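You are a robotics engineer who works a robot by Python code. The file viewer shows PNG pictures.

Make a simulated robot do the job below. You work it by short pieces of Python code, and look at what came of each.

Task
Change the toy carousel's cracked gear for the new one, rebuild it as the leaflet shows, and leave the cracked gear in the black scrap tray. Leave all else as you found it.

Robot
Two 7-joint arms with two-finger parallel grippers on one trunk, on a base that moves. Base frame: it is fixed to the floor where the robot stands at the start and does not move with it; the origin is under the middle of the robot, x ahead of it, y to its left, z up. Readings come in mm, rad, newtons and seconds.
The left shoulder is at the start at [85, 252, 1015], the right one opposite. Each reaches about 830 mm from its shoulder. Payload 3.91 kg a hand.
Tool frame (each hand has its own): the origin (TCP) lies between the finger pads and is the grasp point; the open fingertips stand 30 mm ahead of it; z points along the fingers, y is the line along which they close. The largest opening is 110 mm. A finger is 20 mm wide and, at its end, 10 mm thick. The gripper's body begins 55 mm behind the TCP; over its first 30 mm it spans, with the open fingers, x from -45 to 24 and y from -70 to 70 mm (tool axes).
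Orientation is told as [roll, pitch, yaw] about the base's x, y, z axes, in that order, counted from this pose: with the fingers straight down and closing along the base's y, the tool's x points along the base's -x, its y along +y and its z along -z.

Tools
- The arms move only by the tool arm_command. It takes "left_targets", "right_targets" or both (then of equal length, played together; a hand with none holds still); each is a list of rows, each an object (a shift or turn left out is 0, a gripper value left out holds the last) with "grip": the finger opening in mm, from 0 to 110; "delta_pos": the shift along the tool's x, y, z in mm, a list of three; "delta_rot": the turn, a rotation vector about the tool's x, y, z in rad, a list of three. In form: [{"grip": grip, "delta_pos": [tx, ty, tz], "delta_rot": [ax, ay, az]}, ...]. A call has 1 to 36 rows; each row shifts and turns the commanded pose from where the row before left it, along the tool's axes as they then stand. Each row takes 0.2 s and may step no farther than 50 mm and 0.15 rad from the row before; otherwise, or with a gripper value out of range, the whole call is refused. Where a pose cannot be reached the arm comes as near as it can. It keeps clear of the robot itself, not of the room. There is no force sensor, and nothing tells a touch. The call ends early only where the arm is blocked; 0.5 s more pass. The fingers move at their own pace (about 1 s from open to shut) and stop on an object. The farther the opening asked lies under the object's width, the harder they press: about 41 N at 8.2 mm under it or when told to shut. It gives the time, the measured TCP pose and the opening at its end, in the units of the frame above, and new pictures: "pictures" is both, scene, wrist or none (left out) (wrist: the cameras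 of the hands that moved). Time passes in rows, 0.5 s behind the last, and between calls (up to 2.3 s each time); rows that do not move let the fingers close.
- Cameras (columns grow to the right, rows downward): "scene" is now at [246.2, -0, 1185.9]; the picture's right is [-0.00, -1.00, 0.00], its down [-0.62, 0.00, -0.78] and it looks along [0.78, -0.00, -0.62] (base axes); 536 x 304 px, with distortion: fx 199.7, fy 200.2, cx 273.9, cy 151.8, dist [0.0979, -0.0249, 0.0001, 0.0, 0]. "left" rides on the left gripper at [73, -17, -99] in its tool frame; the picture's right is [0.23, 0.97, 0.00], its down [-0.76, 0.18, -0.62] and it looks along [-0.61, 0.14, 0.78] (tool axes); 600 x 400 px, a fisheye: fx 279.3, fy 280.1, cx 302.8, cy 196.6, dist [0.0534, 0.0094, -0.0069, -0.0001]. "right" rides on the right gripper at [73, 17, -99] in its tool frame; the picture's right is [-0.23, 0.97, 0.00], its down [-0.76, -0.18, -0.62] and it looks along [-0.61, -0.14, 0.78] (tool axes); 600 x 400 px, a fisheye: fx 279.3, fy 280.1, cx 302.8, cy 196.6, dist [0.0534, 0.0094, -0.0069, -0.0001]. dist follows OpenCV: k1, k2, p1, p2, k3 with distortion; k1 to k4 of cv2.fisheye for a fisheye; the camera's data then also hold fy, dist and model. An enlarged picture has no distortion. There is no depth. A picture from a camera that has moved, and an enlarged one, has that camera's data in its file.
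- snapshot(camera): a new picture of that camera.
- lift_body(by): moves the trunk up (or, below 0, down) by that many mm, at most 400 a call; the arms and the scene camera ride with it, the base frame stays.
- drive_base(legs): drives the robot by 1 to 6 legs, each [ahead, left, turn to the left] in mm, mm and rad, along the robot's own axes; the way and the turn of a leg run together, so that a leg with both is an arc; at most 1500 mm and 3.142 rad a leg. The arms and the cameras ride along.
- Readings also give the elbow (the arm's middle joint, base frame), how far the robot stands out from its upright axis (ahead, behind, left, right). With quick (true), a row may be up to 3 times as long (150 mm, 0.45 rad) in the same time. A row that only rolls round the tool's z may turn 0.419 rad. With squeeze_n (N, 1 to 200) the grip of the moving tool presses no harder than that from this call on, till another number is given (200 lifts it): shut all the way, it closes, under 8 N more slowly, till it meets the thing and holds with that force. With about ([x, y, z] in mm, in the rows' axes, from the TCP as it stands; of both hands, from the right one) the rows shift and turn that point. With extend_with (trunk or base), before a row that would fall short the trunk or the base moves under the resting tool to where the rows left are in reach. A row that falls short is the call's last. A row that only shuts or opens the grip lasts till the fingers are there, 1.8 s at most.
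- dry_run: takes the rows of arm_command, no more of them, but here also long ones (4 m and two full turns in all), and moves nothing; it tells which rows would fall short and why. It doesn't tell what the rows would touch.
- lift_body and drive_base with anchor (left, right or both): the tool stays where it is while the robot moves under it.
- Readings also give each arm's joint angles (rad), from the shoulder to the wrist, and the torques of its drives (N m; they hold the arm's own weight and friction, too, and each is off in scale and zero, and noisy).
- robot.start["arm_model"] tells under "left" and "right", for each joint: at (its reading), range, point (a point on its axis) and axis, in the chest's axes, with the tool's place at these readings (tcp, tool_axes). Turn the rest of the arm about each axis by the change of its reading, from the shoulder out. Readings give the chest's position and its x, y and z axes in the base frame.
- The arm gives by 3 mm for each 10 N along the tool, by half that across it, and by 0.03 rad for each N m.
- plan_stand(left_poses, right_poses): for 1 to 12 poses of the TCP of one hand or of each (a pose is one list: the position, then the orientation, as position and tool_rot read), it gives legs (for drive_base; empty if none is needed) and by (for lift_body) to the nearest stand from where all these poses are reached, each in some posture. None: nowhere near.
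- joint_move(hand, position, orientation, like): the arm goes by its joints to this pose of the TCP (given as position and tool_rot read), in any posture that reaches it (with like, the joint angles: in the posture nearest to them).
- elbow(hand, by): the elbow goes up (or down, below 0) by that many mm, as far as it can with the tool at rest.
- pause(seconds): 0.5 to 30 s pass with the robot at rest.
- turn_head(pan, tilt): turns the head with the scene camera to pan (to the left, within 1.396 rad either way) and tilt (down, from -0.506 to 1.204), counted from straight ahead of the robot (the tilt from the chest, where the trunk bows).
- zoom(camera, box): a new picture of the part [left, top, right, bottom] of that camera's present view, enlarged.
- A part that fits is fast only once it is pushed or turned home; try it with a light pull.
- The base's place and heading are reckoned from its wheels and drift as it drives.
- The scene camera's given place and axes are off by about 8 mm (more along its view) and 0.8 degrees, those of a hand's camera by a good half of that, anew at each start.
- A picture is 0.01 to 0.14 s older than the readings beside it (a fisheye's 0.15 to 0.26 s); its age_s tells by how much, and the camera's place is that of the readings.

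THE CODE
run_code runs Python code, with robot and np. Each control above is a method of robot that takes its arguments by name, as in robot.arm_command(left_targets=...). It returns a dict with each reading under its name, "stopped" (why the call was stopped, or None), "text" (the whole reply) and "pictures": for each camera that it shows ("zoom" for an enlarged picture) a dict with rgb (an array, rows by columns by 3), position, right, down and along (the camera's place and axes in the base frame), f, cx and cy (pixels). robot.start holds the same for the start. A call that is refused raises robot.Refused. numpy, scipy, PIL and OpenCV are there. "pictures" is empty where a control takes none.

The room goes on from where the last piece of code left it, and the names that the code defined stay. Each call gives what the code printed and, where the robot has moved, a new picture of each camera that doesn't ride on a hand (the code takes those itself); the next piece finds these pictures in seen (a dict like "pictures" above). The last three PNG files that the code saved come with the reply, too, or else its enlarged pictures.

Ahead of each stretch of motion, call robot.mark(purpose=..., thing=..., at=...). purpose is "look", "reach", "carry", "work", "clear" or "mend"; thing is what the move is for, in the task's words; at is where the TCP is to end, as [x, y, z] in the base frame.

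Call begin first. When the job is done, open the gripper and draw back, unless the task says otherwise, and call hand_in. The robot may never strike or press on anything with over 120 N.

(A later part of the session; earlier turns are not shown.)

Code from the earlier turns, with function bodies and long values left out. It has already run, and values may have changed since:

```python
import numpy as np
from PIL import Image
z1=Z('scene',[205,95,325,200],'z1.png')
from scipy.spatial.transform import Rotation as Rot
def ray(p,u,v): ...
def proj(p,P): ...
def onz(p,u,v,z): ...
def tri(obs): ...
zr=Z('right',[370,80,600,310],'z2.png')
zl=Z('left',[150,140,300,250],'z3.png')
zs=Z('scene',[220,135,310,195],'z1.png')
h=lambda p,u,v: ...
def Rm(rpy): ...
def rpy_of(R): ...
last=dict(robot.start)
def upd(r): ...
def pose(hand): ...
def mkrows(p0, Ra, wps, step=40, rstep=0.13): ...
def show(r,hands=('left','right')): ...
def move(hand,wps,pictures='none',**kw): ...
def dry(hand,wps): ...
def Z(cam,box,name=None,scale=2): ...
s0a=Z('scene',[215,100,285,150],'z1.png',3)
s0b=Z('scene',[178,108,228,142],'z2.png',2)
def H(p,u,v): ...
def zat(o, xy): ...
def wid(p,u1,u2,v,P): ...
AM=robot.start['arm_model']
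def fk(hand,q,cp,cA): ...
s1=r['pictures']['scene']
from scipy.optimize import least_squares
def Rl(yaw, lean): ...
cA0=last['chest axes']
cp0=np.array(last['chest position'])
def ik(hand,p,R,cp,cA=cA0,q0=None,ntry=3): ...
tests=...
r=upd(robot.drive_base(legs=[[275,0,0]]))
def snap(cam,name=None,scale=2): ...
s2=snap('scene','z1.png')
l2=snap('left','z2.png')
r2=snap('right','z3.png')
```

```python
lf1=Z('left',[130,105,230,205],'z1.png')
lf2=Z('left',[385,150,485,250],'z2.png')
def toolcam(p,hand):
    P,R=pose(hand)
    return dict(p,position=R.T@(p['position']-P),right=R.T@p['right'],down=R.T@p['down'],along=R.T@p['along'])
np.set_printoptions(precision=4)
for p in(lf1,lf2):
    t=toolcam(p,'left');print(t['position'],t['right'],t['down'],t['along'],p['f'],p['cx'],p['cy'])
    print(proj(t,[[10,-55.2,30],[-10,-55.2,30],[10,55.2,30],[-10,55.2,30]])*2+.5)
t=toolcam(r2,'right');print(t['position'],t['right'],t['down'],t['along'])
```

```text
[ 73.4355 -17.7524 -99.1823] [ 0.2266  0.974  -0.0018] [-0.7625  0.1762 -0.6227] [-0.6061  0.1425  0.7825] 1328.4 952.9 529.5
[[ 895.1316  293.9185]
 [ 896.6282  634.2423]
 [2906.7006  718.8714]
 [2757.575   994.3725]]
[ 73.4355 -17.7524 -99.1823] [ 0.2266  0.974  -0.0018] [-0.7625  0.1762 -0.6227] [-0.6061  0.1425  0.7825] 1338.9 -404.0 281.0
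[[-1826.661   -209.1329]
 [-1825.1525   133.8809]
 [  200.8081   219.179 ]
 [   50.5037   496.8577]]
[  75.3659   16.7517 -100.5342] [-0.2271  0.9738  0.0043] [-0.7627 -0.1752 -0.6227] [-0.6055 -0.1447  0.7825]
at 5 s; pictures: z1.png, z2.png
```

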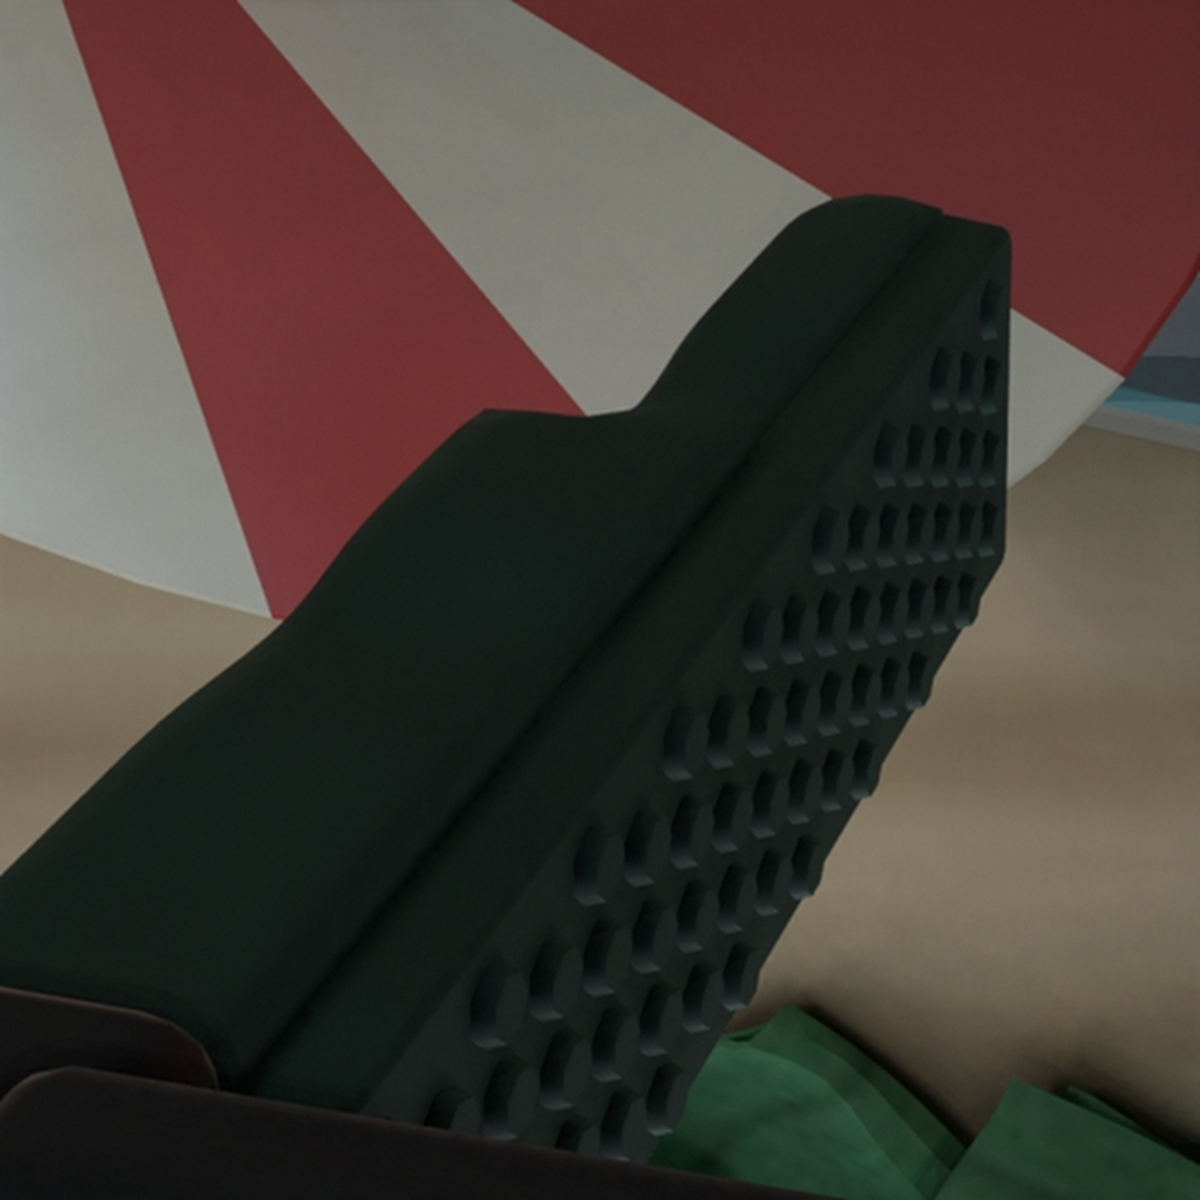

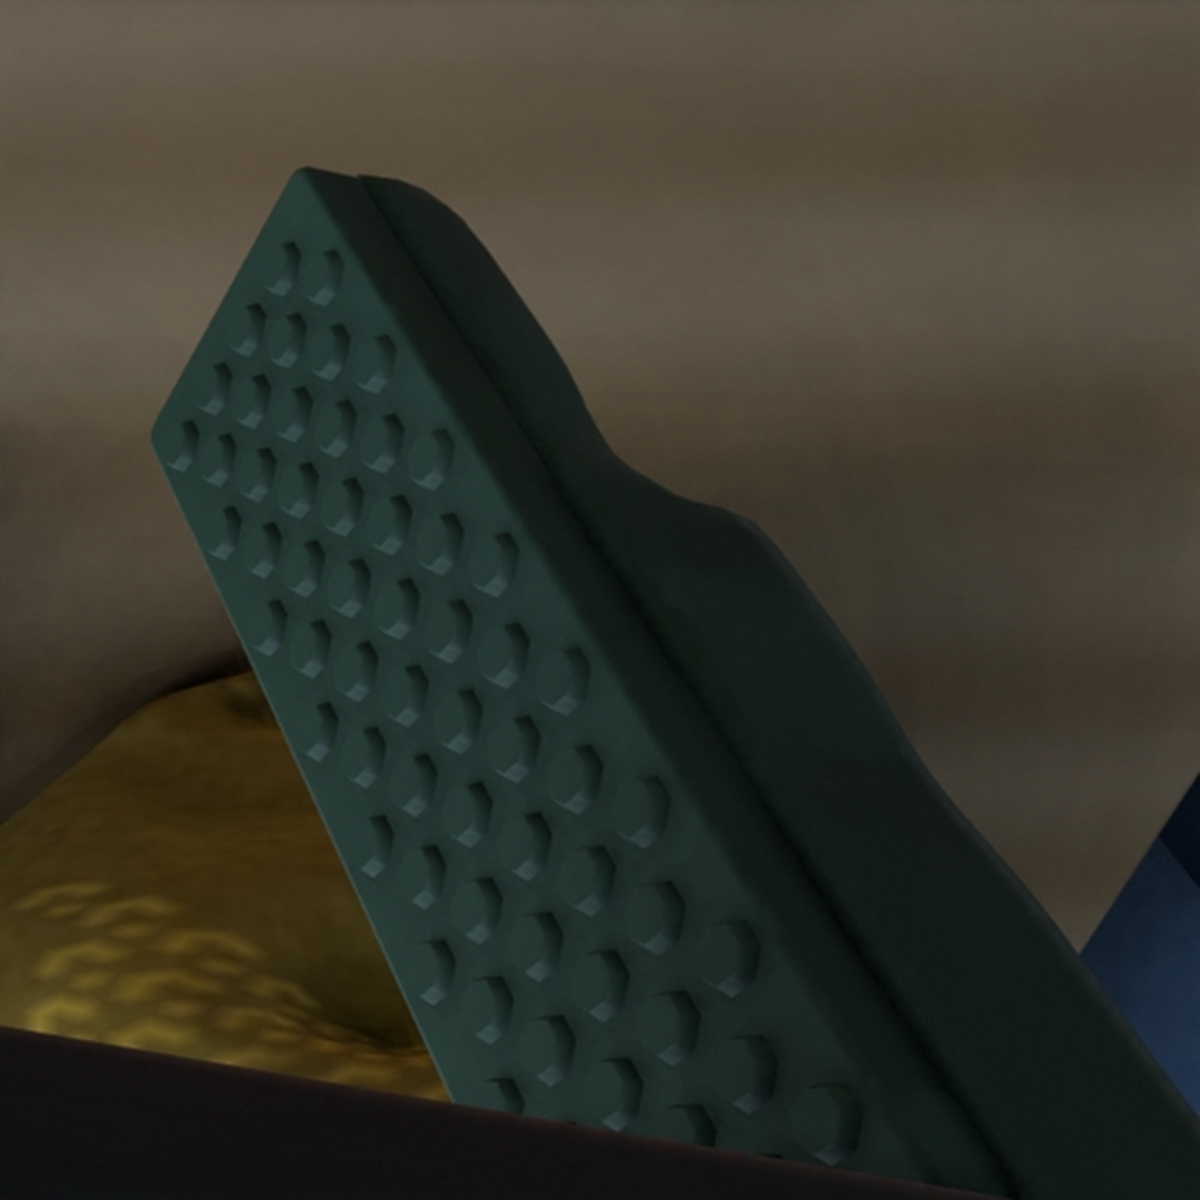

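```python
print(l2['position'],r2['position'],robot.start['pictures'].keys())
a_=np.radians(13.2);b_=np.radians(38.5)
def nominal(hand):
    s=1 if hand=='left' else -1
    r=np.array([s*np.sin(a_),np.cos(a_),0]);al=np.array([-np.sin(b_)*np.cos(a_),s*np.sin(b_)*np.sin(a_),np.cos(b_)])
    return np.array([73.,-17.1*s,-99]),np.stack([r,np.cross(al,r),al],1)
def toolpose(p,hand=None):
    hand=hand or p['cam'];c,C=nominal(hand)
    W=np.stack([p['right'],p['down'],p['along']],1);U,_,V=np.linalg.svd(W);W=U@V
    R=W@C.T;return p['position']-R@c,R
for p in(l2,r2):
    P,R=toolpose(p);print(P,rpy_of(R))
for hd in('left','right'):
    P,R,_=fk(hd,last[hd+'_joint angles'],np.array(last['chest position']),last['chest axes']);print(P,rpy_of(R))
def camT(p,x,hand):
    c,C=nominal(hand);C=Rot.from_rotvec(x[3:6]).as_matrix()@C
    return dict(p,position=c+x[:3],right=C[:,0],down=C[:,1],along=C[:,2])
plus={-3:[(283,268),(323,277)],-2:[(248,330),(287,340),(331,351),(376,363)],-1:[(215,390),(253,401),(294,414),(337,428),(383,443),(432,459)],
0:[(182,447),(218,460),(257,474),(299,489),(343,505),(390,524),(440,543),(494,564)],
1:[(224,533),(262,549),(304,567),(349,588),(396,608),(448,631),(504,655),(565,681)],
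2:[(267,628),(310,649),(356,672),(405,695),(457,721),(515,749),(576,779),(643,810)],
3:[(319,732),(365,757),(415,785),(468,814),(525,846),(588,880),(655,917),(728,958)],
4:[(373,846),(423,876),(477,910),(537,946),(600,986),(669,1027),(746,1073),(826,1123)]}
minus={-4:[(991,308)],-3:[(991,384),(967,381),(941,377)],-2:[(989,458),(966,457),(942,456),(915,455),(886,454)],
-1:[(988,528),(966,530),(943,531),(917,533),(889,535),(859,537),(826,540)],
0:[(967,599),(943,603),(918,608),(891,613),(861,618),(829,622),(795,628),(759,634)],
1:[(918,679),(891,686),(863,694),(833,702),(799,711),(762,721),(724,731),(681,742)],
2:[(864,768),(834,779),(801,791),(766,804),(728,817),(686,831),(641,848),(593,866)],
3:[(805,866),(770,882),(733,898),(692,916),(649,936),(601,956),(551,979),(494,1003)]}
def padres(x,lat,hand,pp,pm,plus,minus,cp,cm,hw=55.0):
    x0,s,z0,t,cw=lat;out=[]
    P=[];U=[]
    for j,l in plus.items():
        for i,uv in enumerate(l):
            k=8-len(l)+i;P.append([x0+k*s,hw,z0-(k+2*j)*t]);U.append(uv)
    P+=[[cw,hw,30],[-cw,hw,30]];U+=cp
    out.append((proj(camT(pp,x,hand),P)*2+.5-np.array(U)).ravel())
    P=[];U=[]
    for j,l in minus.items():
        for i,uv in enumerate(l):
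            k=8-len(l)+i;P.append([-(x0+(7-k)*s),-hw,z0-(k+2*j+1)*t]);U.append(uv)
    P+=[[cw,-hw,30],[-cw,-hw,30]];U+=cm
    out.append((proj(camT(pm,x,hand),P)*2+.5-np.array(U)).ravel())
    return np.concatenate(out)
padL=('left',lf2,lf1,plus,minus,[(303,165),(149,437)],[(1012,229),(1004,556)])
s=least_squares(lambda v:padres(v[:6],v[6:],*padL),np.r_[np.zeros(6),-8,2.3,27,4,10])
print(s.x,np.sqrt(np.mean(s.fun**2)),np.sqrt(np.diag(np.linalg.inv(s.jac.T@s.jac)))*1.0)
print(s.fun[-4:],s.fun[104:108])
rf1=Z('right',[385,105,485,205],'z1.png')
rf2=Z('right',[125,150,225,250],'z2.png')
```

```text
[ 646.2  166.8 1072.8] [ 643.7 -368.2 1013.8] dict_keys(['scene', 'right', 'left'])
[719.1724 183.9915 973.7955] [0.0008 0.0003 0.0002]
[ 716.8701 -385.3835  914.9402] [-0.0032 -0.0012  0.0032]
[720.3271 185.0904 974.565 ] [0.0009 0.0003 0.0014]
[ 720.1263 -385.3145  914.9914] [-0.0011 -0.0029  0.0028]
[-3.2332 -2.9922 -3.0597  0.0146  0.0004  0.0063 -7.1612  2.086  25.9365  4.1625  9.6026] 1.0892670782283034 [0.0415 0.0535 0.0675 0.0003 0.0004 0.0005 0.0298 0.0027 0.0522 0.0022 0.0298]
[2.8276 2.7257 4.355  5.4747] [-6.548   1.1199 -3.1179  1.0894]
at 5 s; pictures: z1.png, z2.png
```

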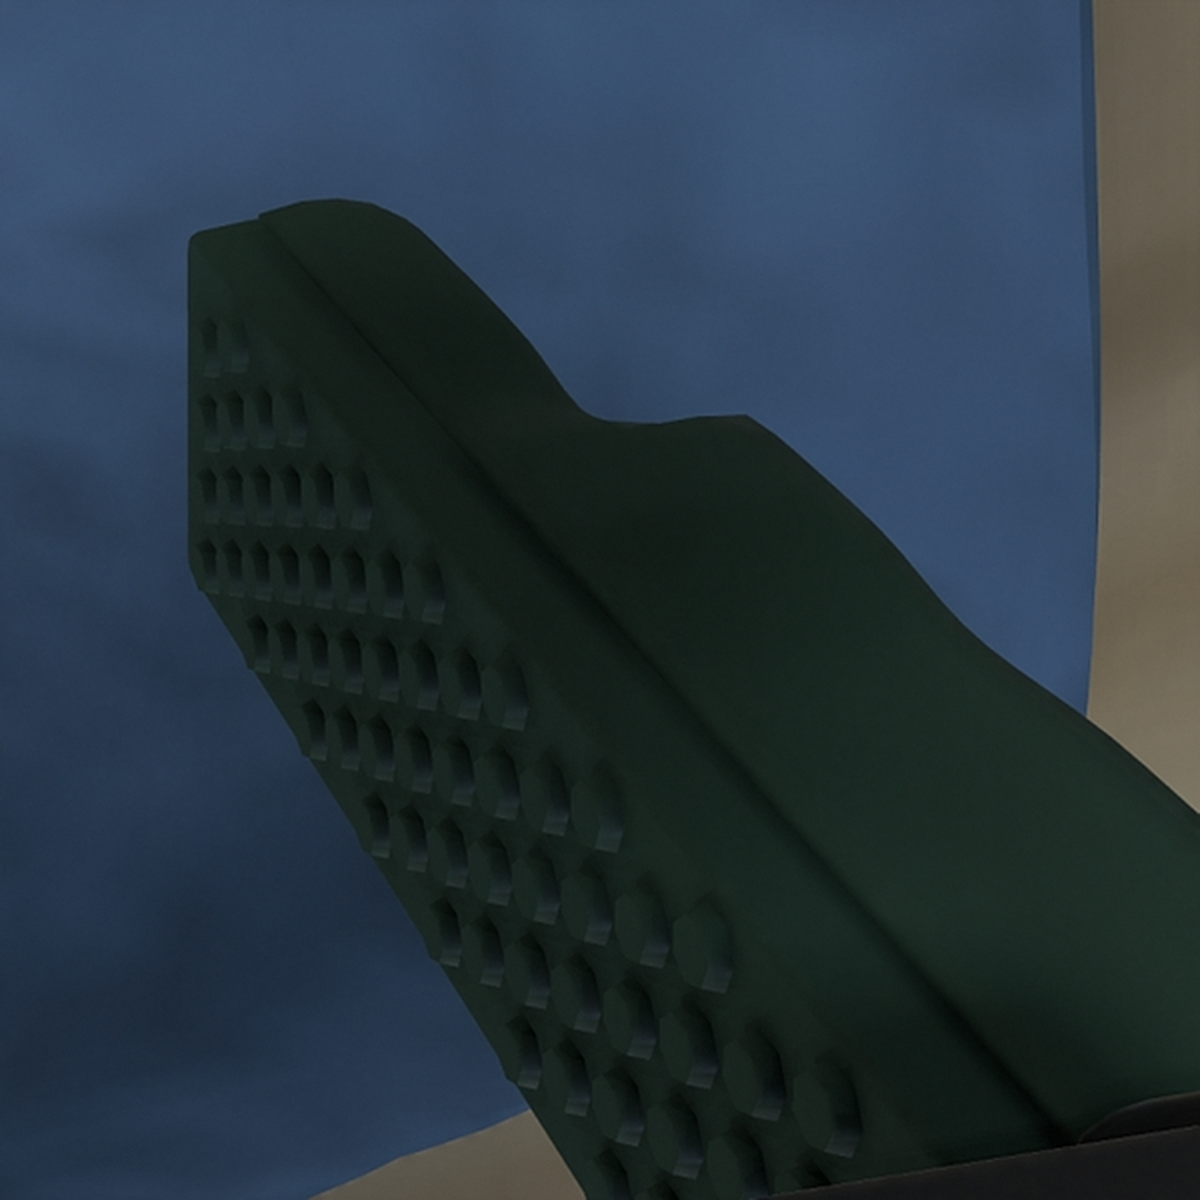

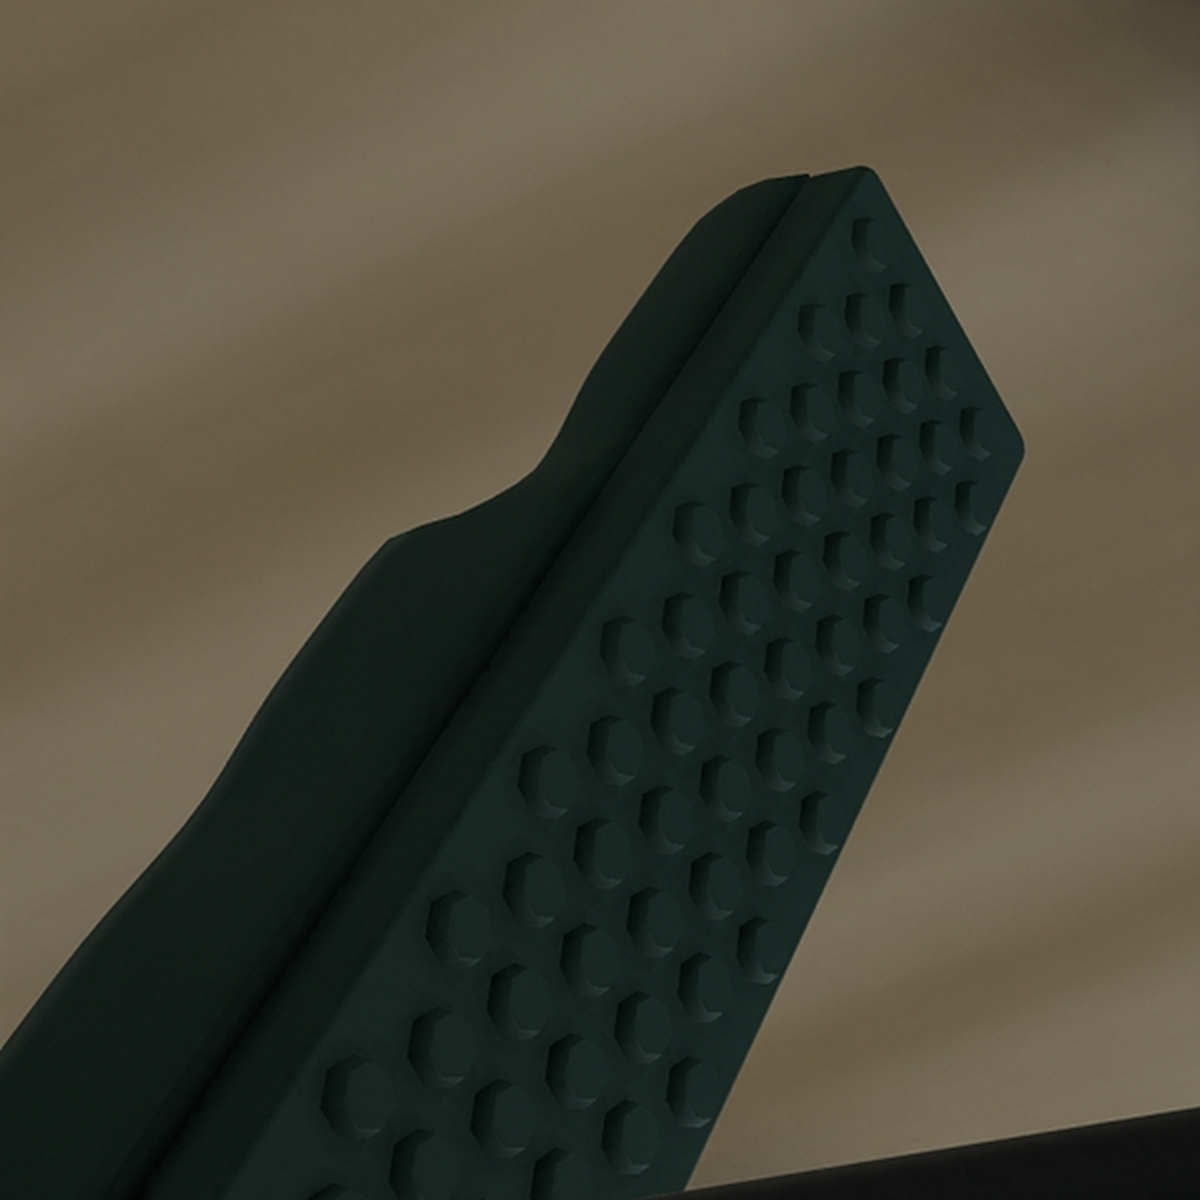

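```python
plusR={-3:[(213,346),(237,344)],-2:[(212,421),(237,420),(264,419),(293,419)],-1:[(210,495),(234,495),(261,495),(290,496),(321,497),(356,499)],
0:[(209,566),(232,568),(259,570),(287,572),(317,576),(350,580),(387,585),(427,591)],
1:[(258,642),(285,648),(314,654),(347,661),(381,668),(419,676),(461,685),(507,695)],
2:[(313,729),(344,739),(377,750),(414,761),(454,773),(498,786),(546,800),(598,816)],
3:[(375,826),(411,841),(449,857),(491,874),(537,893),(586,912),(641,934),(701,957)]}
minusR={-4:[(871,245)],-3:[(907,310),(864,321),(818,332)],-2:[(942,374),(902,385),(858,398),(812,412),(762,427)],
-1:[(977,434),(938,447),(897,461),(852,477),(804,494),(753,513),(698,533)],
0:[(972,507),(933,524),(890,541),(844,560),(796,580),(744,602),(688,625),(628,650)],
1:[(927,603),(884,623),(837,645),(787,668),(734,693),(676,720),(615,749),(547,781)],
2:[(876,707),(829,733),(779,759),(725,788),(666,819),(603,853),(534,888),(459,929)],
3:[(821,822),(770,853),(714,886),(654,921),(589,959),(519,1001),(442,1047),(358,1097)]}
padR=('right',rf1,rf2,plusR,minusR,[(188,235),(189,566)],[(870,164),(1027,450)])
s=least_squares(lambda v:padres(v[:6],v[6:],*padR),np.r_[np.zeros(6),-8,2.3,27,4,10])
print(s.x,np.sqrt(np.mean(s.fun**2)));print(s.fun.round(0))
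s=least_squares(lambda v:np.r_[padres(v[:6],v[12:],*padL),padres(v[6:12],v[12:],*padR)],np.r_[np.zeros(12),-8,2.3,27,4,10],loss='soft_l1')
print(s.x,np.sqrt(np.mean(s.fun**2)))
CAL={'left':s.x[:6].copy(),'right':s.x[6:12].copy()};LAT=s.x[12:].copy()
l2a=Z('left',[55,30,155,130],'z1.png')
s2a=Z('scene',[180,38,290,138],'z2.png',3)
s2b=Z('scene',[255,84,345,180],'z3.png',3)
```

```text
[-5.2423  1.8857  2.3941 -0.0002  0.0003  0.0004 -7.0816  2.08   25.9828  4.1478  9.5816] 1.382936681809199
[-2.  1. -0. -2. -2.  1. -1.  0. -1. -1. -0. -3.  0.  0.  1.  1.  1.  1.  1.  1.  1.  0. -1. -1.  1. -0.  2.  0.  2.  2.  2.  3.  2.  2.  2.  2.  0.  1. -2.
 -0.  1.  2.  2.  2.  2.  2.  1.  2.  2.  2.  1.  2. -0.  1. -2.  1.  1.  1.  1.  1.  2. -0.  1. -0.  0. -0. -1. -0. -2. -0. -2. -1. -0.  0. -1. -1. -1. -2.
 -1. -3. -2. -4. -1. -4. -1. -4. -0. -3. -1.  2. -1.  5. -0. -1.  0. -2.  0. -2.  0. -1.  1. -3. -0. -1. -0. -1. -1. -0. -1.  0.  0. -3. -0. -2. -1. -0. -1.
  0. -1.  1. -1.  0. -1.  0.  1. -2. -1. -2. -0. -1.  0. -1. -1.  0. -1.  0. -1.  1. -1.  1.  0. -2. -1. -1. -0. -1.  0.  0. -0.  1.  1.  1. -0.  2.  1.  2.
  1. -1.  1. -1. -0. -0. -1.  0. -0.  1. -1.  1. -0.  3.  0.  2.  1. -0.  0. -0.  0. -0.  0.  1.  0.  2.  0.  2.  0.  2.  1.  2.  2.  1.  3. -2.]
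[-3.25   -3.0515 -2.9617  0.0145  0.0005  0.0057 -5.372   1.7539  2.195  -0.0012  0.0018  0.0003 -7.119   2.0825 26.0063  4.1587  9.6647] 1.296295450904512
at 5 s; pictures: z1.png, z2.png, z3.png
```

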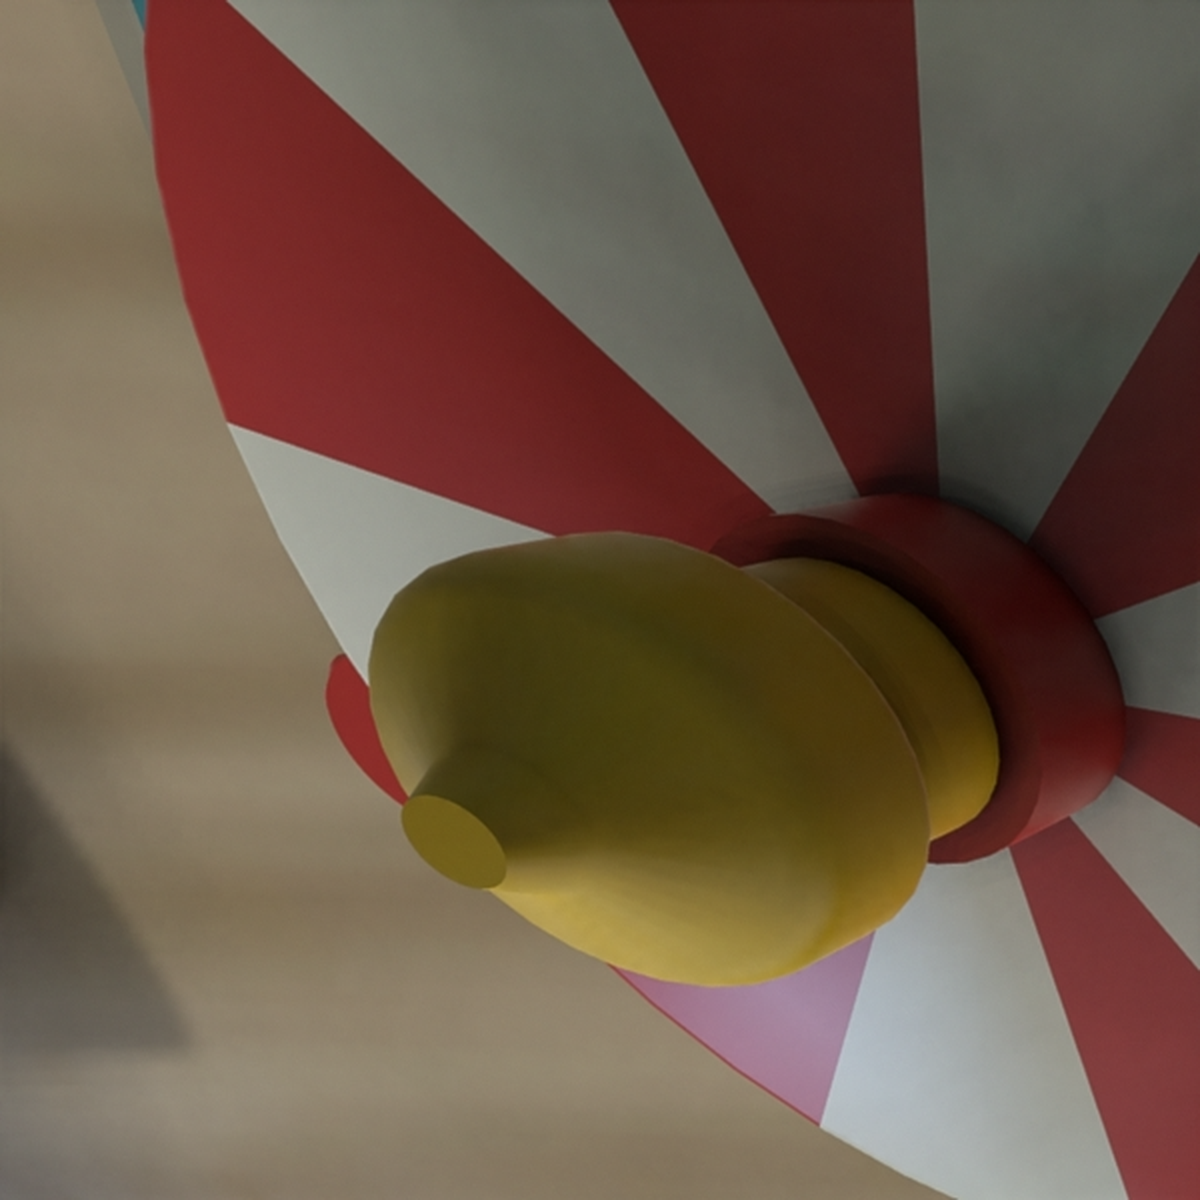

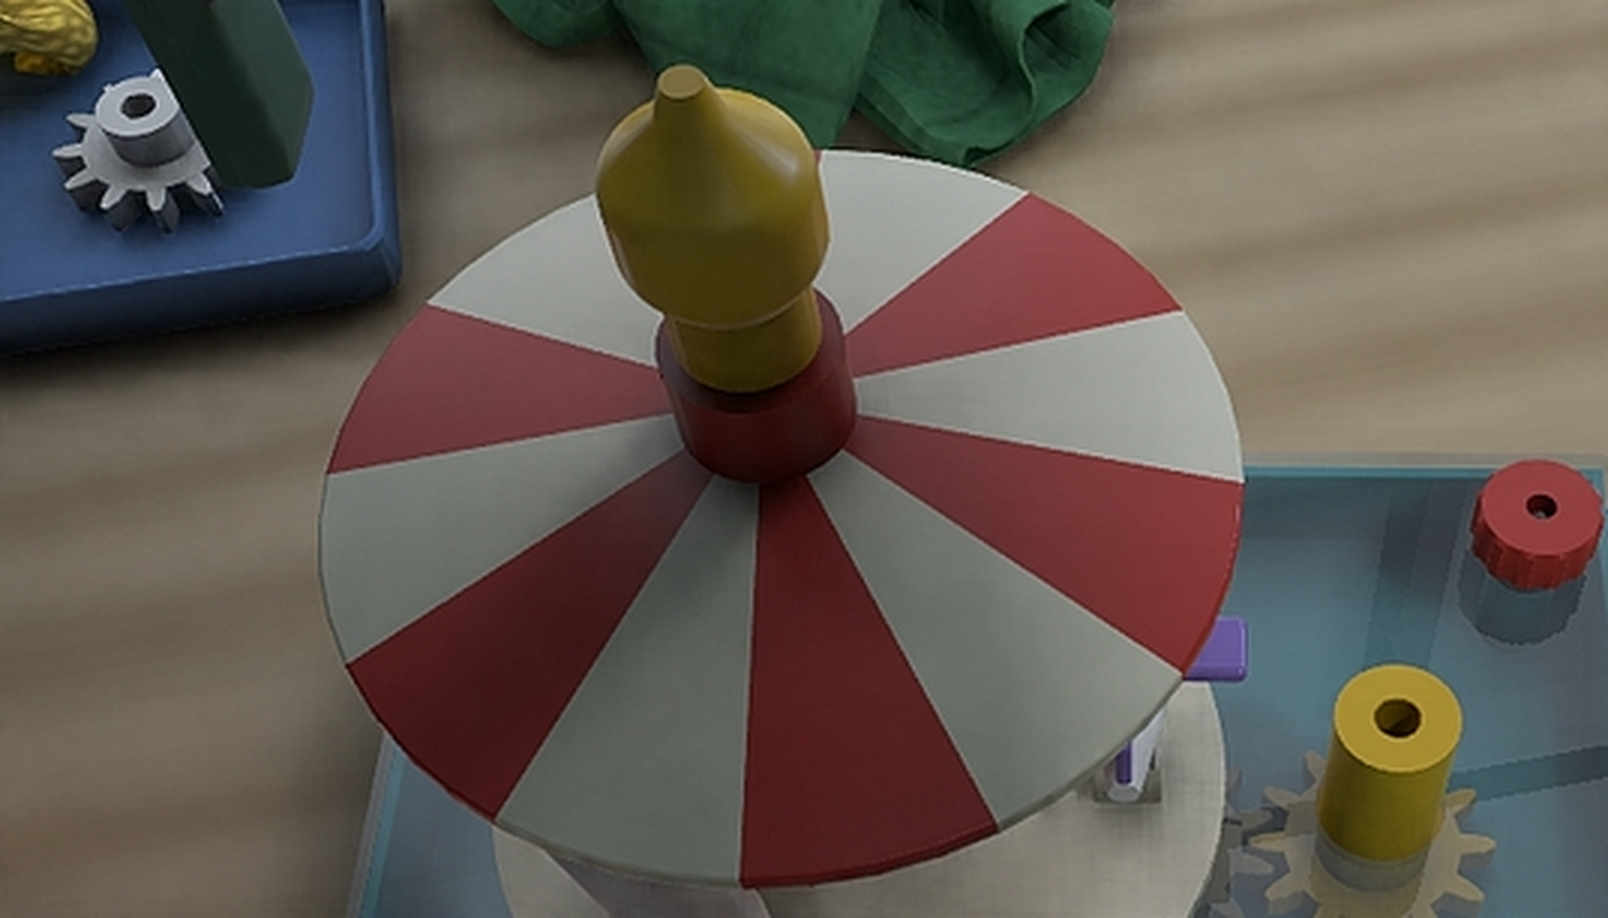

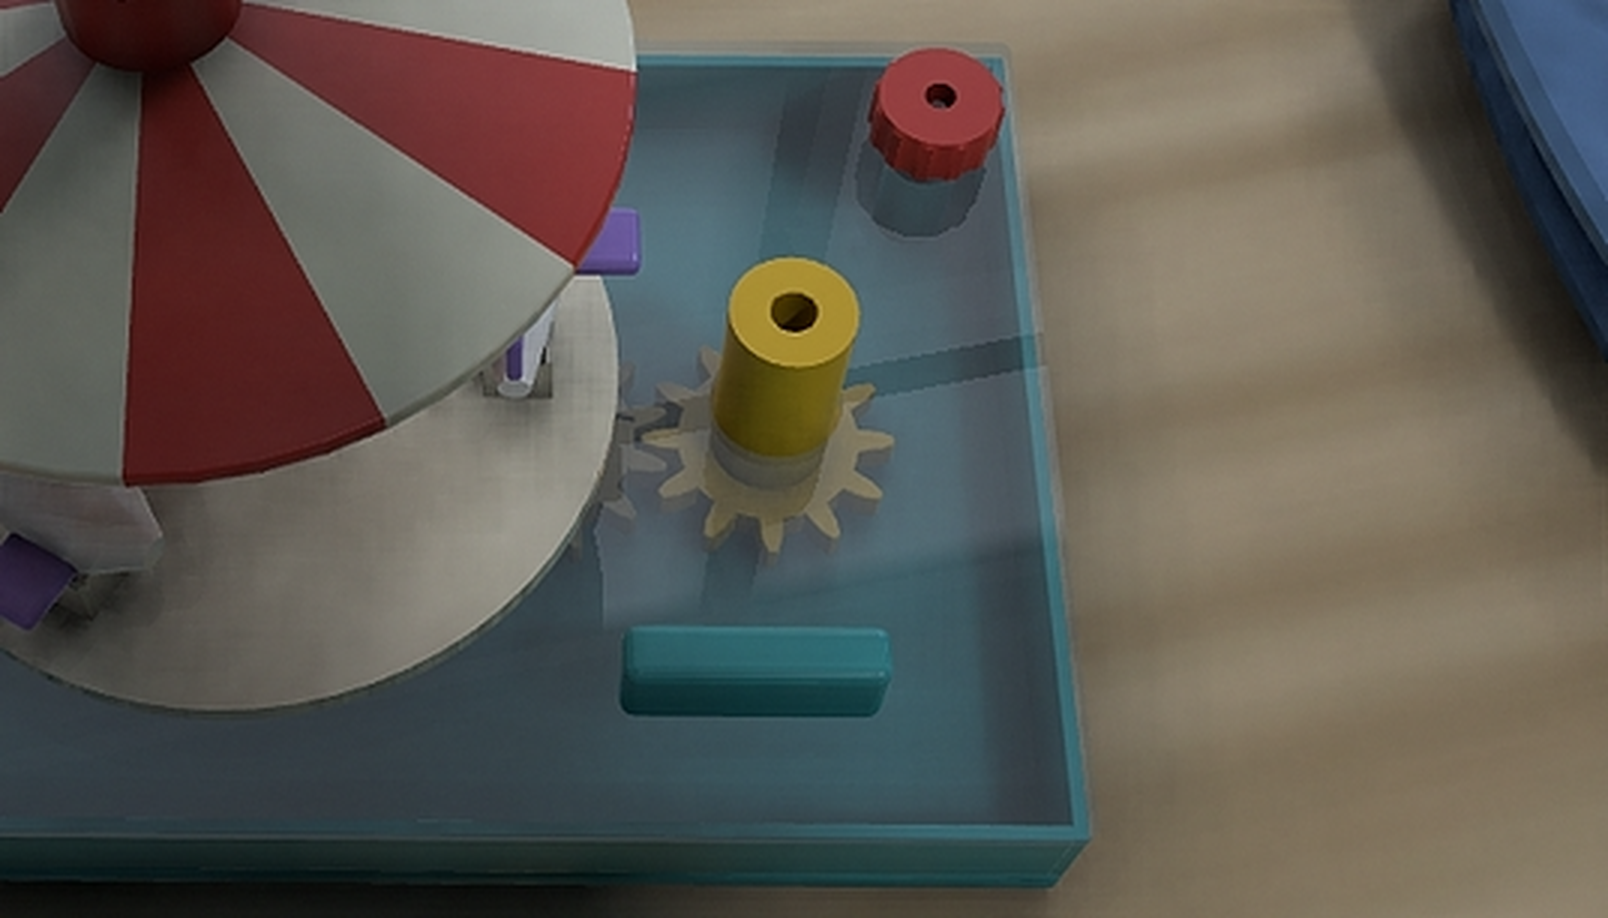

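```python
l2b=Z('left',[200,10,350,245],'z1.png')
r2a=Z('right',[535,75,600,140],'z2.png',1)
s2c=Z('scene',[170,130,260,185],'z3.png',3)
```

```text
at 5 s; pictures: z1.png, z2.png, z3.png
```

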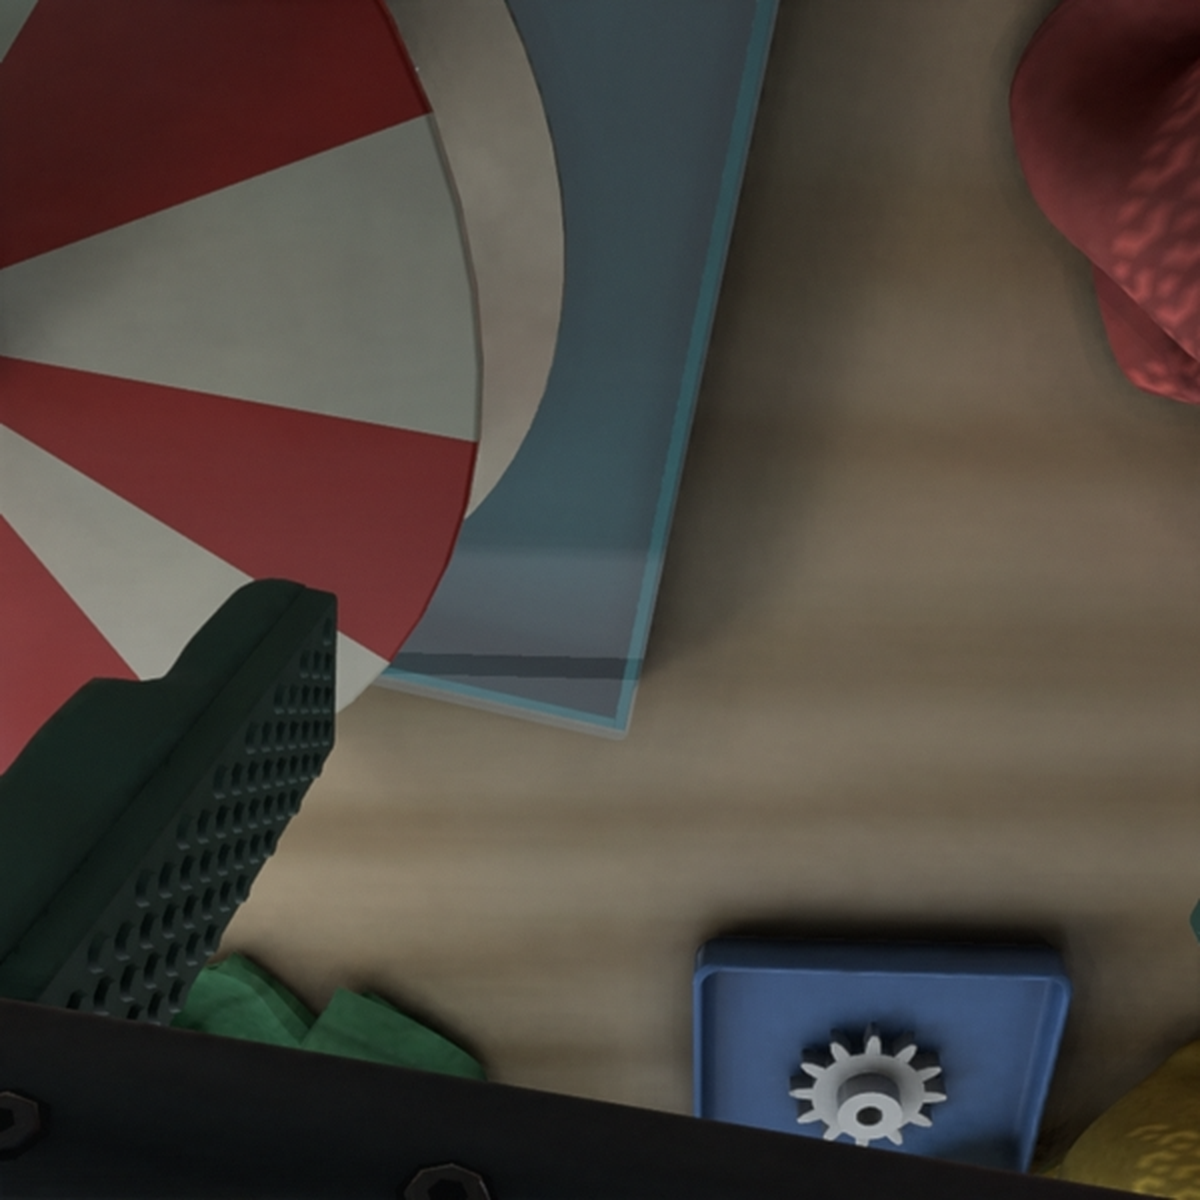

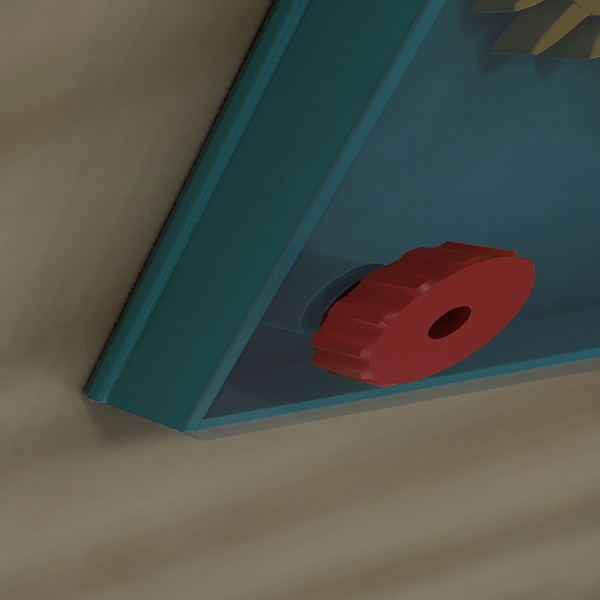

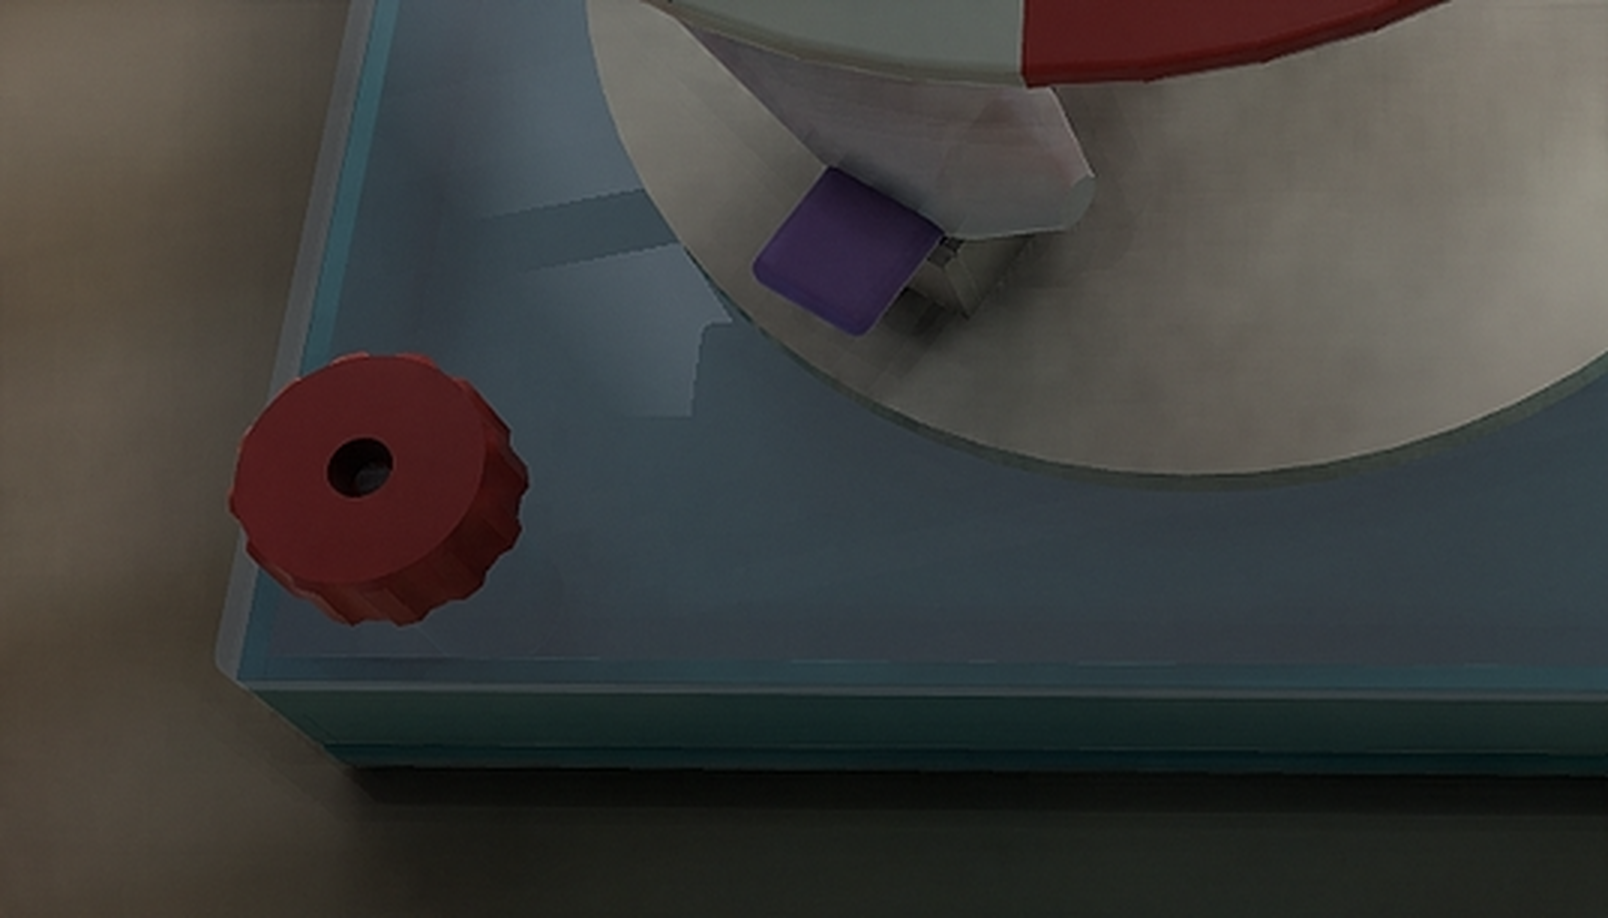

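```python
def avgpose(p,hand,rd):
    P1,R1=toolpose(p,hand);P2=np.array(rd[hand+'_position']);R2=Rm(rd[hand+'_tool_rot'])
    return (P1+P2)/2,R1@Rot.from_rotvec(Rot.from_matrix(R1.T@R2).as_rotvec()/2).as_matrix()
VIEWS={}
def addview(name,cam,p,stand=1,rd=None,sig=0.7):
    if cam=='scene':
        W=np.stack([p['right'],p['down'],p['along']],1);U,_,V=np.linalg.svd(W);VIEWS[name]=dict(cam=cam,P=np.array(p['position']),R=U@V,stand=stand,sig=0.3)
    else:
        P,R=avgpose(p,cam,rd or last);VIEWS[name]=dict(cam=cam,P=P,R=R,stand=stand,sig=sig)
addview('s0','scene',z1,0);addview('s0b','scene',s0a,0);addview('l0','left',zl,0,robot.start);addview('r0','right',zr,0,robot.start)
addview('s2','scene',s2);addview('l2','left',l2);addview('r2','right',r2)
OBS=[]
def ob(view,p,**pts):
    for k,(u,v) in pts.items():
        _,uu,vv=H(p,u,v)
        pp=dict(p,position=np.zeros(3),right=np.eye(3)[0],down=np.eye(3)[1],along=np.eye(3)[2])
        d=ray(pp,uu,vv)[1];OBS.append((view,k,d,max(1.2/(p['f']*p.get('scale',2))*(1 if p.get('model') is None else 2),0.0004)))
ob('s0',z1,nutA=(246,457),tip=(429,51),nutB=(735,271),knob=(676,322),gear=(172,169))
ob('s0',zs,nutA=(30,391),nutB=(884,67),knob=(781,156),wNR=(1015,499))
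ob('s0b',s0a,tip=(742,72),c180=(731,870),c210=(1026,825),c240=(1238,701),c270=(1311,554),c300=(1241,422),c330=(1066,335),c30=(597,335),c60=(387,422),c90=(268,551),c120=(286,700),c150=(451,819))
ob('s0b',s0b,gear=(512,290))
ob('r0',zr,nutA=(930,336),tip=(1045,1031),c210=(680,610),c180=(888,551),c150=(1046,562))
ob('l0',zl,nutA=(836,744))
ob('s2',s2a,tip=(680,82),c180=(743,876),c210=(996,823),c240=(1181,669),c270=(1241,483),c300=(1181,311),c330=(1029,193),c0=(822,151),c60=(428,303),c90=(328,474),c120=(348,661),c150=(499,815),gear=(139,104),nutB=(1542,506),knob=(1397,717))
ob('s2',s2b,nutB=(940,96),knob=(794,312),wNR=(1088,838),wFR=(1003,57))
ob('s2',s2c,nutA=(360,467))
ob('l2',l2a,tip=(454,842),c270=(228,423),c330=(820,1125))
ob('l2',lf1,c0=(275,617),c60=(1125,377))
ob('l2',l2b,c120=(427,114),c90=(474,441),gear=(869,1115))
ob('r2',r2a,nutB=(450,322),wFR=(199,430))
SM=np.zeros(6);LM={}
def campose(V,noise,mount,drift):
    P=V['P']+noise[:3];R=Rot.from_rotvec(noise[3:]).as_matrix()@V['R']
    if V['cam']=='scene': c=P+R@mount[:3];C=R@Rot.from_rotvec(mount[3:]).as_matrix()
    else:
        c0,C0=nominal(V['cam']);c=P+R@(c0+mount[:3]);C=R@Rot.from_rotvec(mount[3:]).as_matrix()@C0
    if V['stand']==0:
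        D=Rot.from_rotvec([0,0,drift[2]]).as_matrix();c=D@c+[drift[0],drift[1],0];C=D@C
    return c,C
CAL0={k:v.copy() for k,v in CAL.items()}
def BA(extra=None,verbose=True):
    global SM,DR
    vn=list(VIEWS);ln=sorted({o[1] for o in OBS})
    for k in ln:
        if k not in LM:
            A=np.eye(3)*1e-4;b=np.array([700,0,800.])*1e-4
            for v,kk,d,sg in OBS:
                if kk==k:
                    V=VIEWS[v];c,C=campose(V,np.zeros(6),SM if V['cam']=='scene' else CAL[V['cam']],np.zeros(3));dd=C@d;M=np.eye(3)-np.outer(dd,dd);A+=M;b+=M@c
            LM[k]=np.linalg.solve(A,b)
    sc=np.array([1,1,1,.003,.003,.003])
    def un(x):
        m={'scene':x[:6]*sc,'left':CAL0['left']+x[6:12]*sc,'right':CAL0['right']+x[12:18]*sc}
        return m,x[18:21]*[1,1,.003],{v:x[21+6*i:27+6*i]*sc for i,v in enumerate(vn)},{k:x[21+6*len(vn)+3*i:24+6*len(vn)+3*i] for i,k in enumerate(ln)}
    def f(x):
        m,dr,nz,L=un(x);cp={v:campose(VIEWS[v],nz[v],m[VIEWS[v]['cam']],dr) for v in vn};o=[]
        for v,k,d,sg in OBS:
            c,C=cp[v];e=C.T@(L[k]-c);o.append((e/np.linalg.norm(e)-d)/sg)
        o.append(x[:6]/[6,6,8,4,4,4]);o.append(x[6:18]/np.tile([.3,.3,.5,.7,.7,.7],2));o.append(x[18:21]/[5,5,3])
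        for i,v in enumerate(vn): o.append(x[21+6*i:27+6*i]/(np.array([1,1,1,.7,.7,.7])*VIEWS[v]['sig']))
        for k in ln: o.append((L[k]-LM[k])/500)
        if extra: o.append(extra(L))
        return np.concatenate(o)
    x0=np.r_[np.zeros(21+6*len(vn)),np.concatenate([LM[k] for k in ln])]
    s=least_squares(f,x0,loss='soft_l1',f_scale=2)
    m,DR,nz,L=un(s.x);SM=m['scene'];CAL['left']=m['left'];CAL['right']=m['right'];LM.update(L)
    for v in vn: VIEWS[v]['nz']=nz[v]
    if verbose:
        print('cost',s.cost,'mounts',m,'drift',DR)
        for v in vn: print(v,nz[v])
        for i,o in enumerate(OBS):
            e=np.linalg.norm(s.fun[3*i:3*i+3])
            if e>3: print('res',o[0],o[1],round(e,1))
        for k in ln: print(k,L[k].round(1))
    return s
def ex1(L):
    cs=np.array([L['c%d'%a] for a in range(0,360,30)]);c=cs.mean(0)
    return np.r_[(cs[:,2]-c[2])/0.7,(np.linalg.norm(cs-c,axis=1)-np.linalg.norm(cs-c,axis=1).mean())/0.3,(L['tip']-c)[:2]/0.5,(L['nutA'][2]-L['nutB'][2])/0.3,(L['wNR'][2]-L['wFR'][2])/0.3]
s=BA(ex1)
```

```text
cost 21.046385747035576 mounts {'scene': array([-2.1028,  4.1593, 10.1798, -0.002 ,  0.0132,  0.0085]), 'left': array([-3.1537, -3.0475, -3.0999,  0.0144,  0.0014,  0.0055]), 'right': array([-5.4643,  1.7448,  2.2097, -0.0008,  0.0022,  0.0011])} drift [ 2.3254 -0.8318  0.0016]
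s0 [-0.0864  0.0019 -0.0036 -0.0003  0.0002  0.0004]
s0b [ 0.03    0.035  -0.0271  0.0002 -0.0001 -0.0004]
l0 [-0.0813 -0.1589 -0.0666 -0.0001  0.0001 -0.0001]
r0 [ 0.4496 -0.059  -0.1839 -0.0004  0.0004 -0.0002]
s2 [ 0.0598 -0.0317 -0.0134  0.0001 -0.0001 -0.0001]
l2 [-0.4597  0.1801  0.3452  0.0001  0.0002  0.0001]
r2 [ 0.0685  0.0099  0.1551  0.0002  0.     -0.0002]
c0 [779.1  58.5 890.3]
c120 [668.5 124.9 890.8]
c150 [640.9  98.2 890.8]
c180 [630.2  61.  890.5]
c210 [639.4  23.8 890.1]
c240 [666.5  -4.2 890.8]
c270 [703.2 -14.9 890.7]
c30 [770.   95.2 889.9]
c300 [740.5  -5.6 890.6]
c330 [768.4  21.2 890.4]
c60 [743.  123.6 890.3]
c90 [705.6 134.1 891. ]
gear [927.9 265.6 777.3]
knob [701.7 -48.3 824.4]
nutA [628.8 147.2 807.1]
nutB [767.9 -86.  807. ]
tip [704.4  60.2 965. ]
wFR [ 794.3 -106.2  788.5]
wNR [ 607.1 -102.5  788.4]
at 5 s; pictures: none, as the robot has not moved
```

```python
def fix(p,view=None):
    if view is None: addview('_t',p['cam'],p);V=VIEWS.pop('_t')
    else: V=VIEWS[view]
    c,C=campose(V,V.get('nz',np.zeros(6)),SM if V['cam']=='scene' else CAL[V['cam']],DR)
    return dict(p,position=c,right=C[:,0],down=C[:,1],along=C[:,2])
np.set_printoptions(precision=1)
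AX=np.array([704.6,59.8])
print('table',zat(H(fix(zs,'s0'),1004,573),[607,-102.5]),zat(H(fix(s2b,'s2'),1054,886),[607,-102.5]),zat(H(fix(r2a,'r2'),84,398),[794.3,-106.2]))
f0=fix(s0a,'s0b');f1=fix(zs,'s0')
# near-side points of horizontal circles
def nearz(f,u,v,r): return zat(H(f,u,v),AX-[r*0.99,r*0.13])
print('bulb upper',nearz(f0,757,232,15),'bulb lower',nearz(f0,762,296,15),'neck top',nearz(f0,768,320,11),'fin bottom',nearz(f0,771,402,11),'hub top',nearz(f0,774,420,14),'hub bot',nearz(f0,780,514,14))
print('plat top',nearz(f1,385,398,75),'plat bot',nearz(f1,385,413,75),'phub bot',nearz(f1,396,243,14),'phub top',nearz(f1,393,178,14))
print('bulb',wid(f0,642,870,215,[704.6,60,945]),'neck',wid(f0,690,849,330,[704.6,60,920]),'hub',wid(f0,674,877,410,[704.6,60,915]),'plat',wid(f1,131,661,235,[704.6,60,800]),'phub',wid(f1,343,445,180,[704.6,60,815]),'sleeve',wid(f1,352,430,140,[704.6,60,825]))
f2=fix(s2b,'s2')
print('nut',wid(f2,869,1006,112,[768,-86,805]),'knob',wid(f2,729,860,312,[701.7,-48,824]))
print('handle',tri([H(f1,667,346),H(f2,626,643)]),tri([H(f1,856,346),H(f2,889,645)]),tri([H(f1,762,418),H(f2,752,716)]))
fs=fix(s2,'s2')
for n,(u,v) in dict(green1=(510,112),green2=(460,108),green3=(385,62),green4=(553,65),cloth1=(740,170),cloth2=(803,281),tray1=(275,152),tray2=(381,140),red1=(323,315),red2=(230,232),red3=(290,408),edge1=(640,402),edge2=(1060,318),sc1=(790,93),sc2=(878,68),sc3=(830,14),sc4=(750,40)).items(): print(n,onz(*H(fs,u,v),755))
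```

```text
table [ 606.9 -102.9  759.6] [ 606.6 -103.   760. ] [ 796.  -107.2  758.5]
bulb upper [689.7  58.2 949.4] bulb lower [689.7  58.3 940.1] neck top [693.7  58.3 934.3] fin bottom [693.6  58.9 921.8] hub top [690.7  58.3 920.7] hub bot [690.7  58.6 905.9]
plat top [629.3  57.4 803.5] plat bot [629.2  57.8 798.2] phub bot [690.6  59.1 803.2] phub top [690.7  58.3 826.4]
bulb 30.324892114710146 neck 21.776350983472494 hub 28.03304189365903 plat 149.5975303191091 phub 28.47743669747881 sleeve 21.537687096233665
nut 28.962639350181938 knob 24.926288271035126
handle (array([637.3, -14.9, 813.3]), [0.0, 0.0]) (array([636.4, -63.2, 813.6]), [0.1, 0.1]) (array([630.6, -39.6, 793.7]), [0.0, 0.0])
green1 [933.6  43.2 755. ]
green2 [939.6 107.7 755. ]
green3 [1019.5  212.3  755. ]
green4 [1018.9  -13.7  755. ]
cloth1 [ 835.  -233.7  755. ]
cloth2 [ 686.3 -268.6  755. ]
tray1 [861.2 317.5 755. ]
tray2 [884.  199.8 755. ]
red1 [652.4 222.5 755. ]
red2 [749.4 336.2 755. ]
red3 [562.3 230.9 755. ]
edge1 [561.7 -87.4 755. ]
edge2 [ 643.7 -492.5  755. ]
sc1 [ 957.3 -318.8  755. ]
sc2 [ 996.  -438.6  755. ]
sc3 [1106.6 -406.6  755. ]
sc4 [1059.7 -287.5  755. ]
at 5 s; pictures: none, as the robot has not moved
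```

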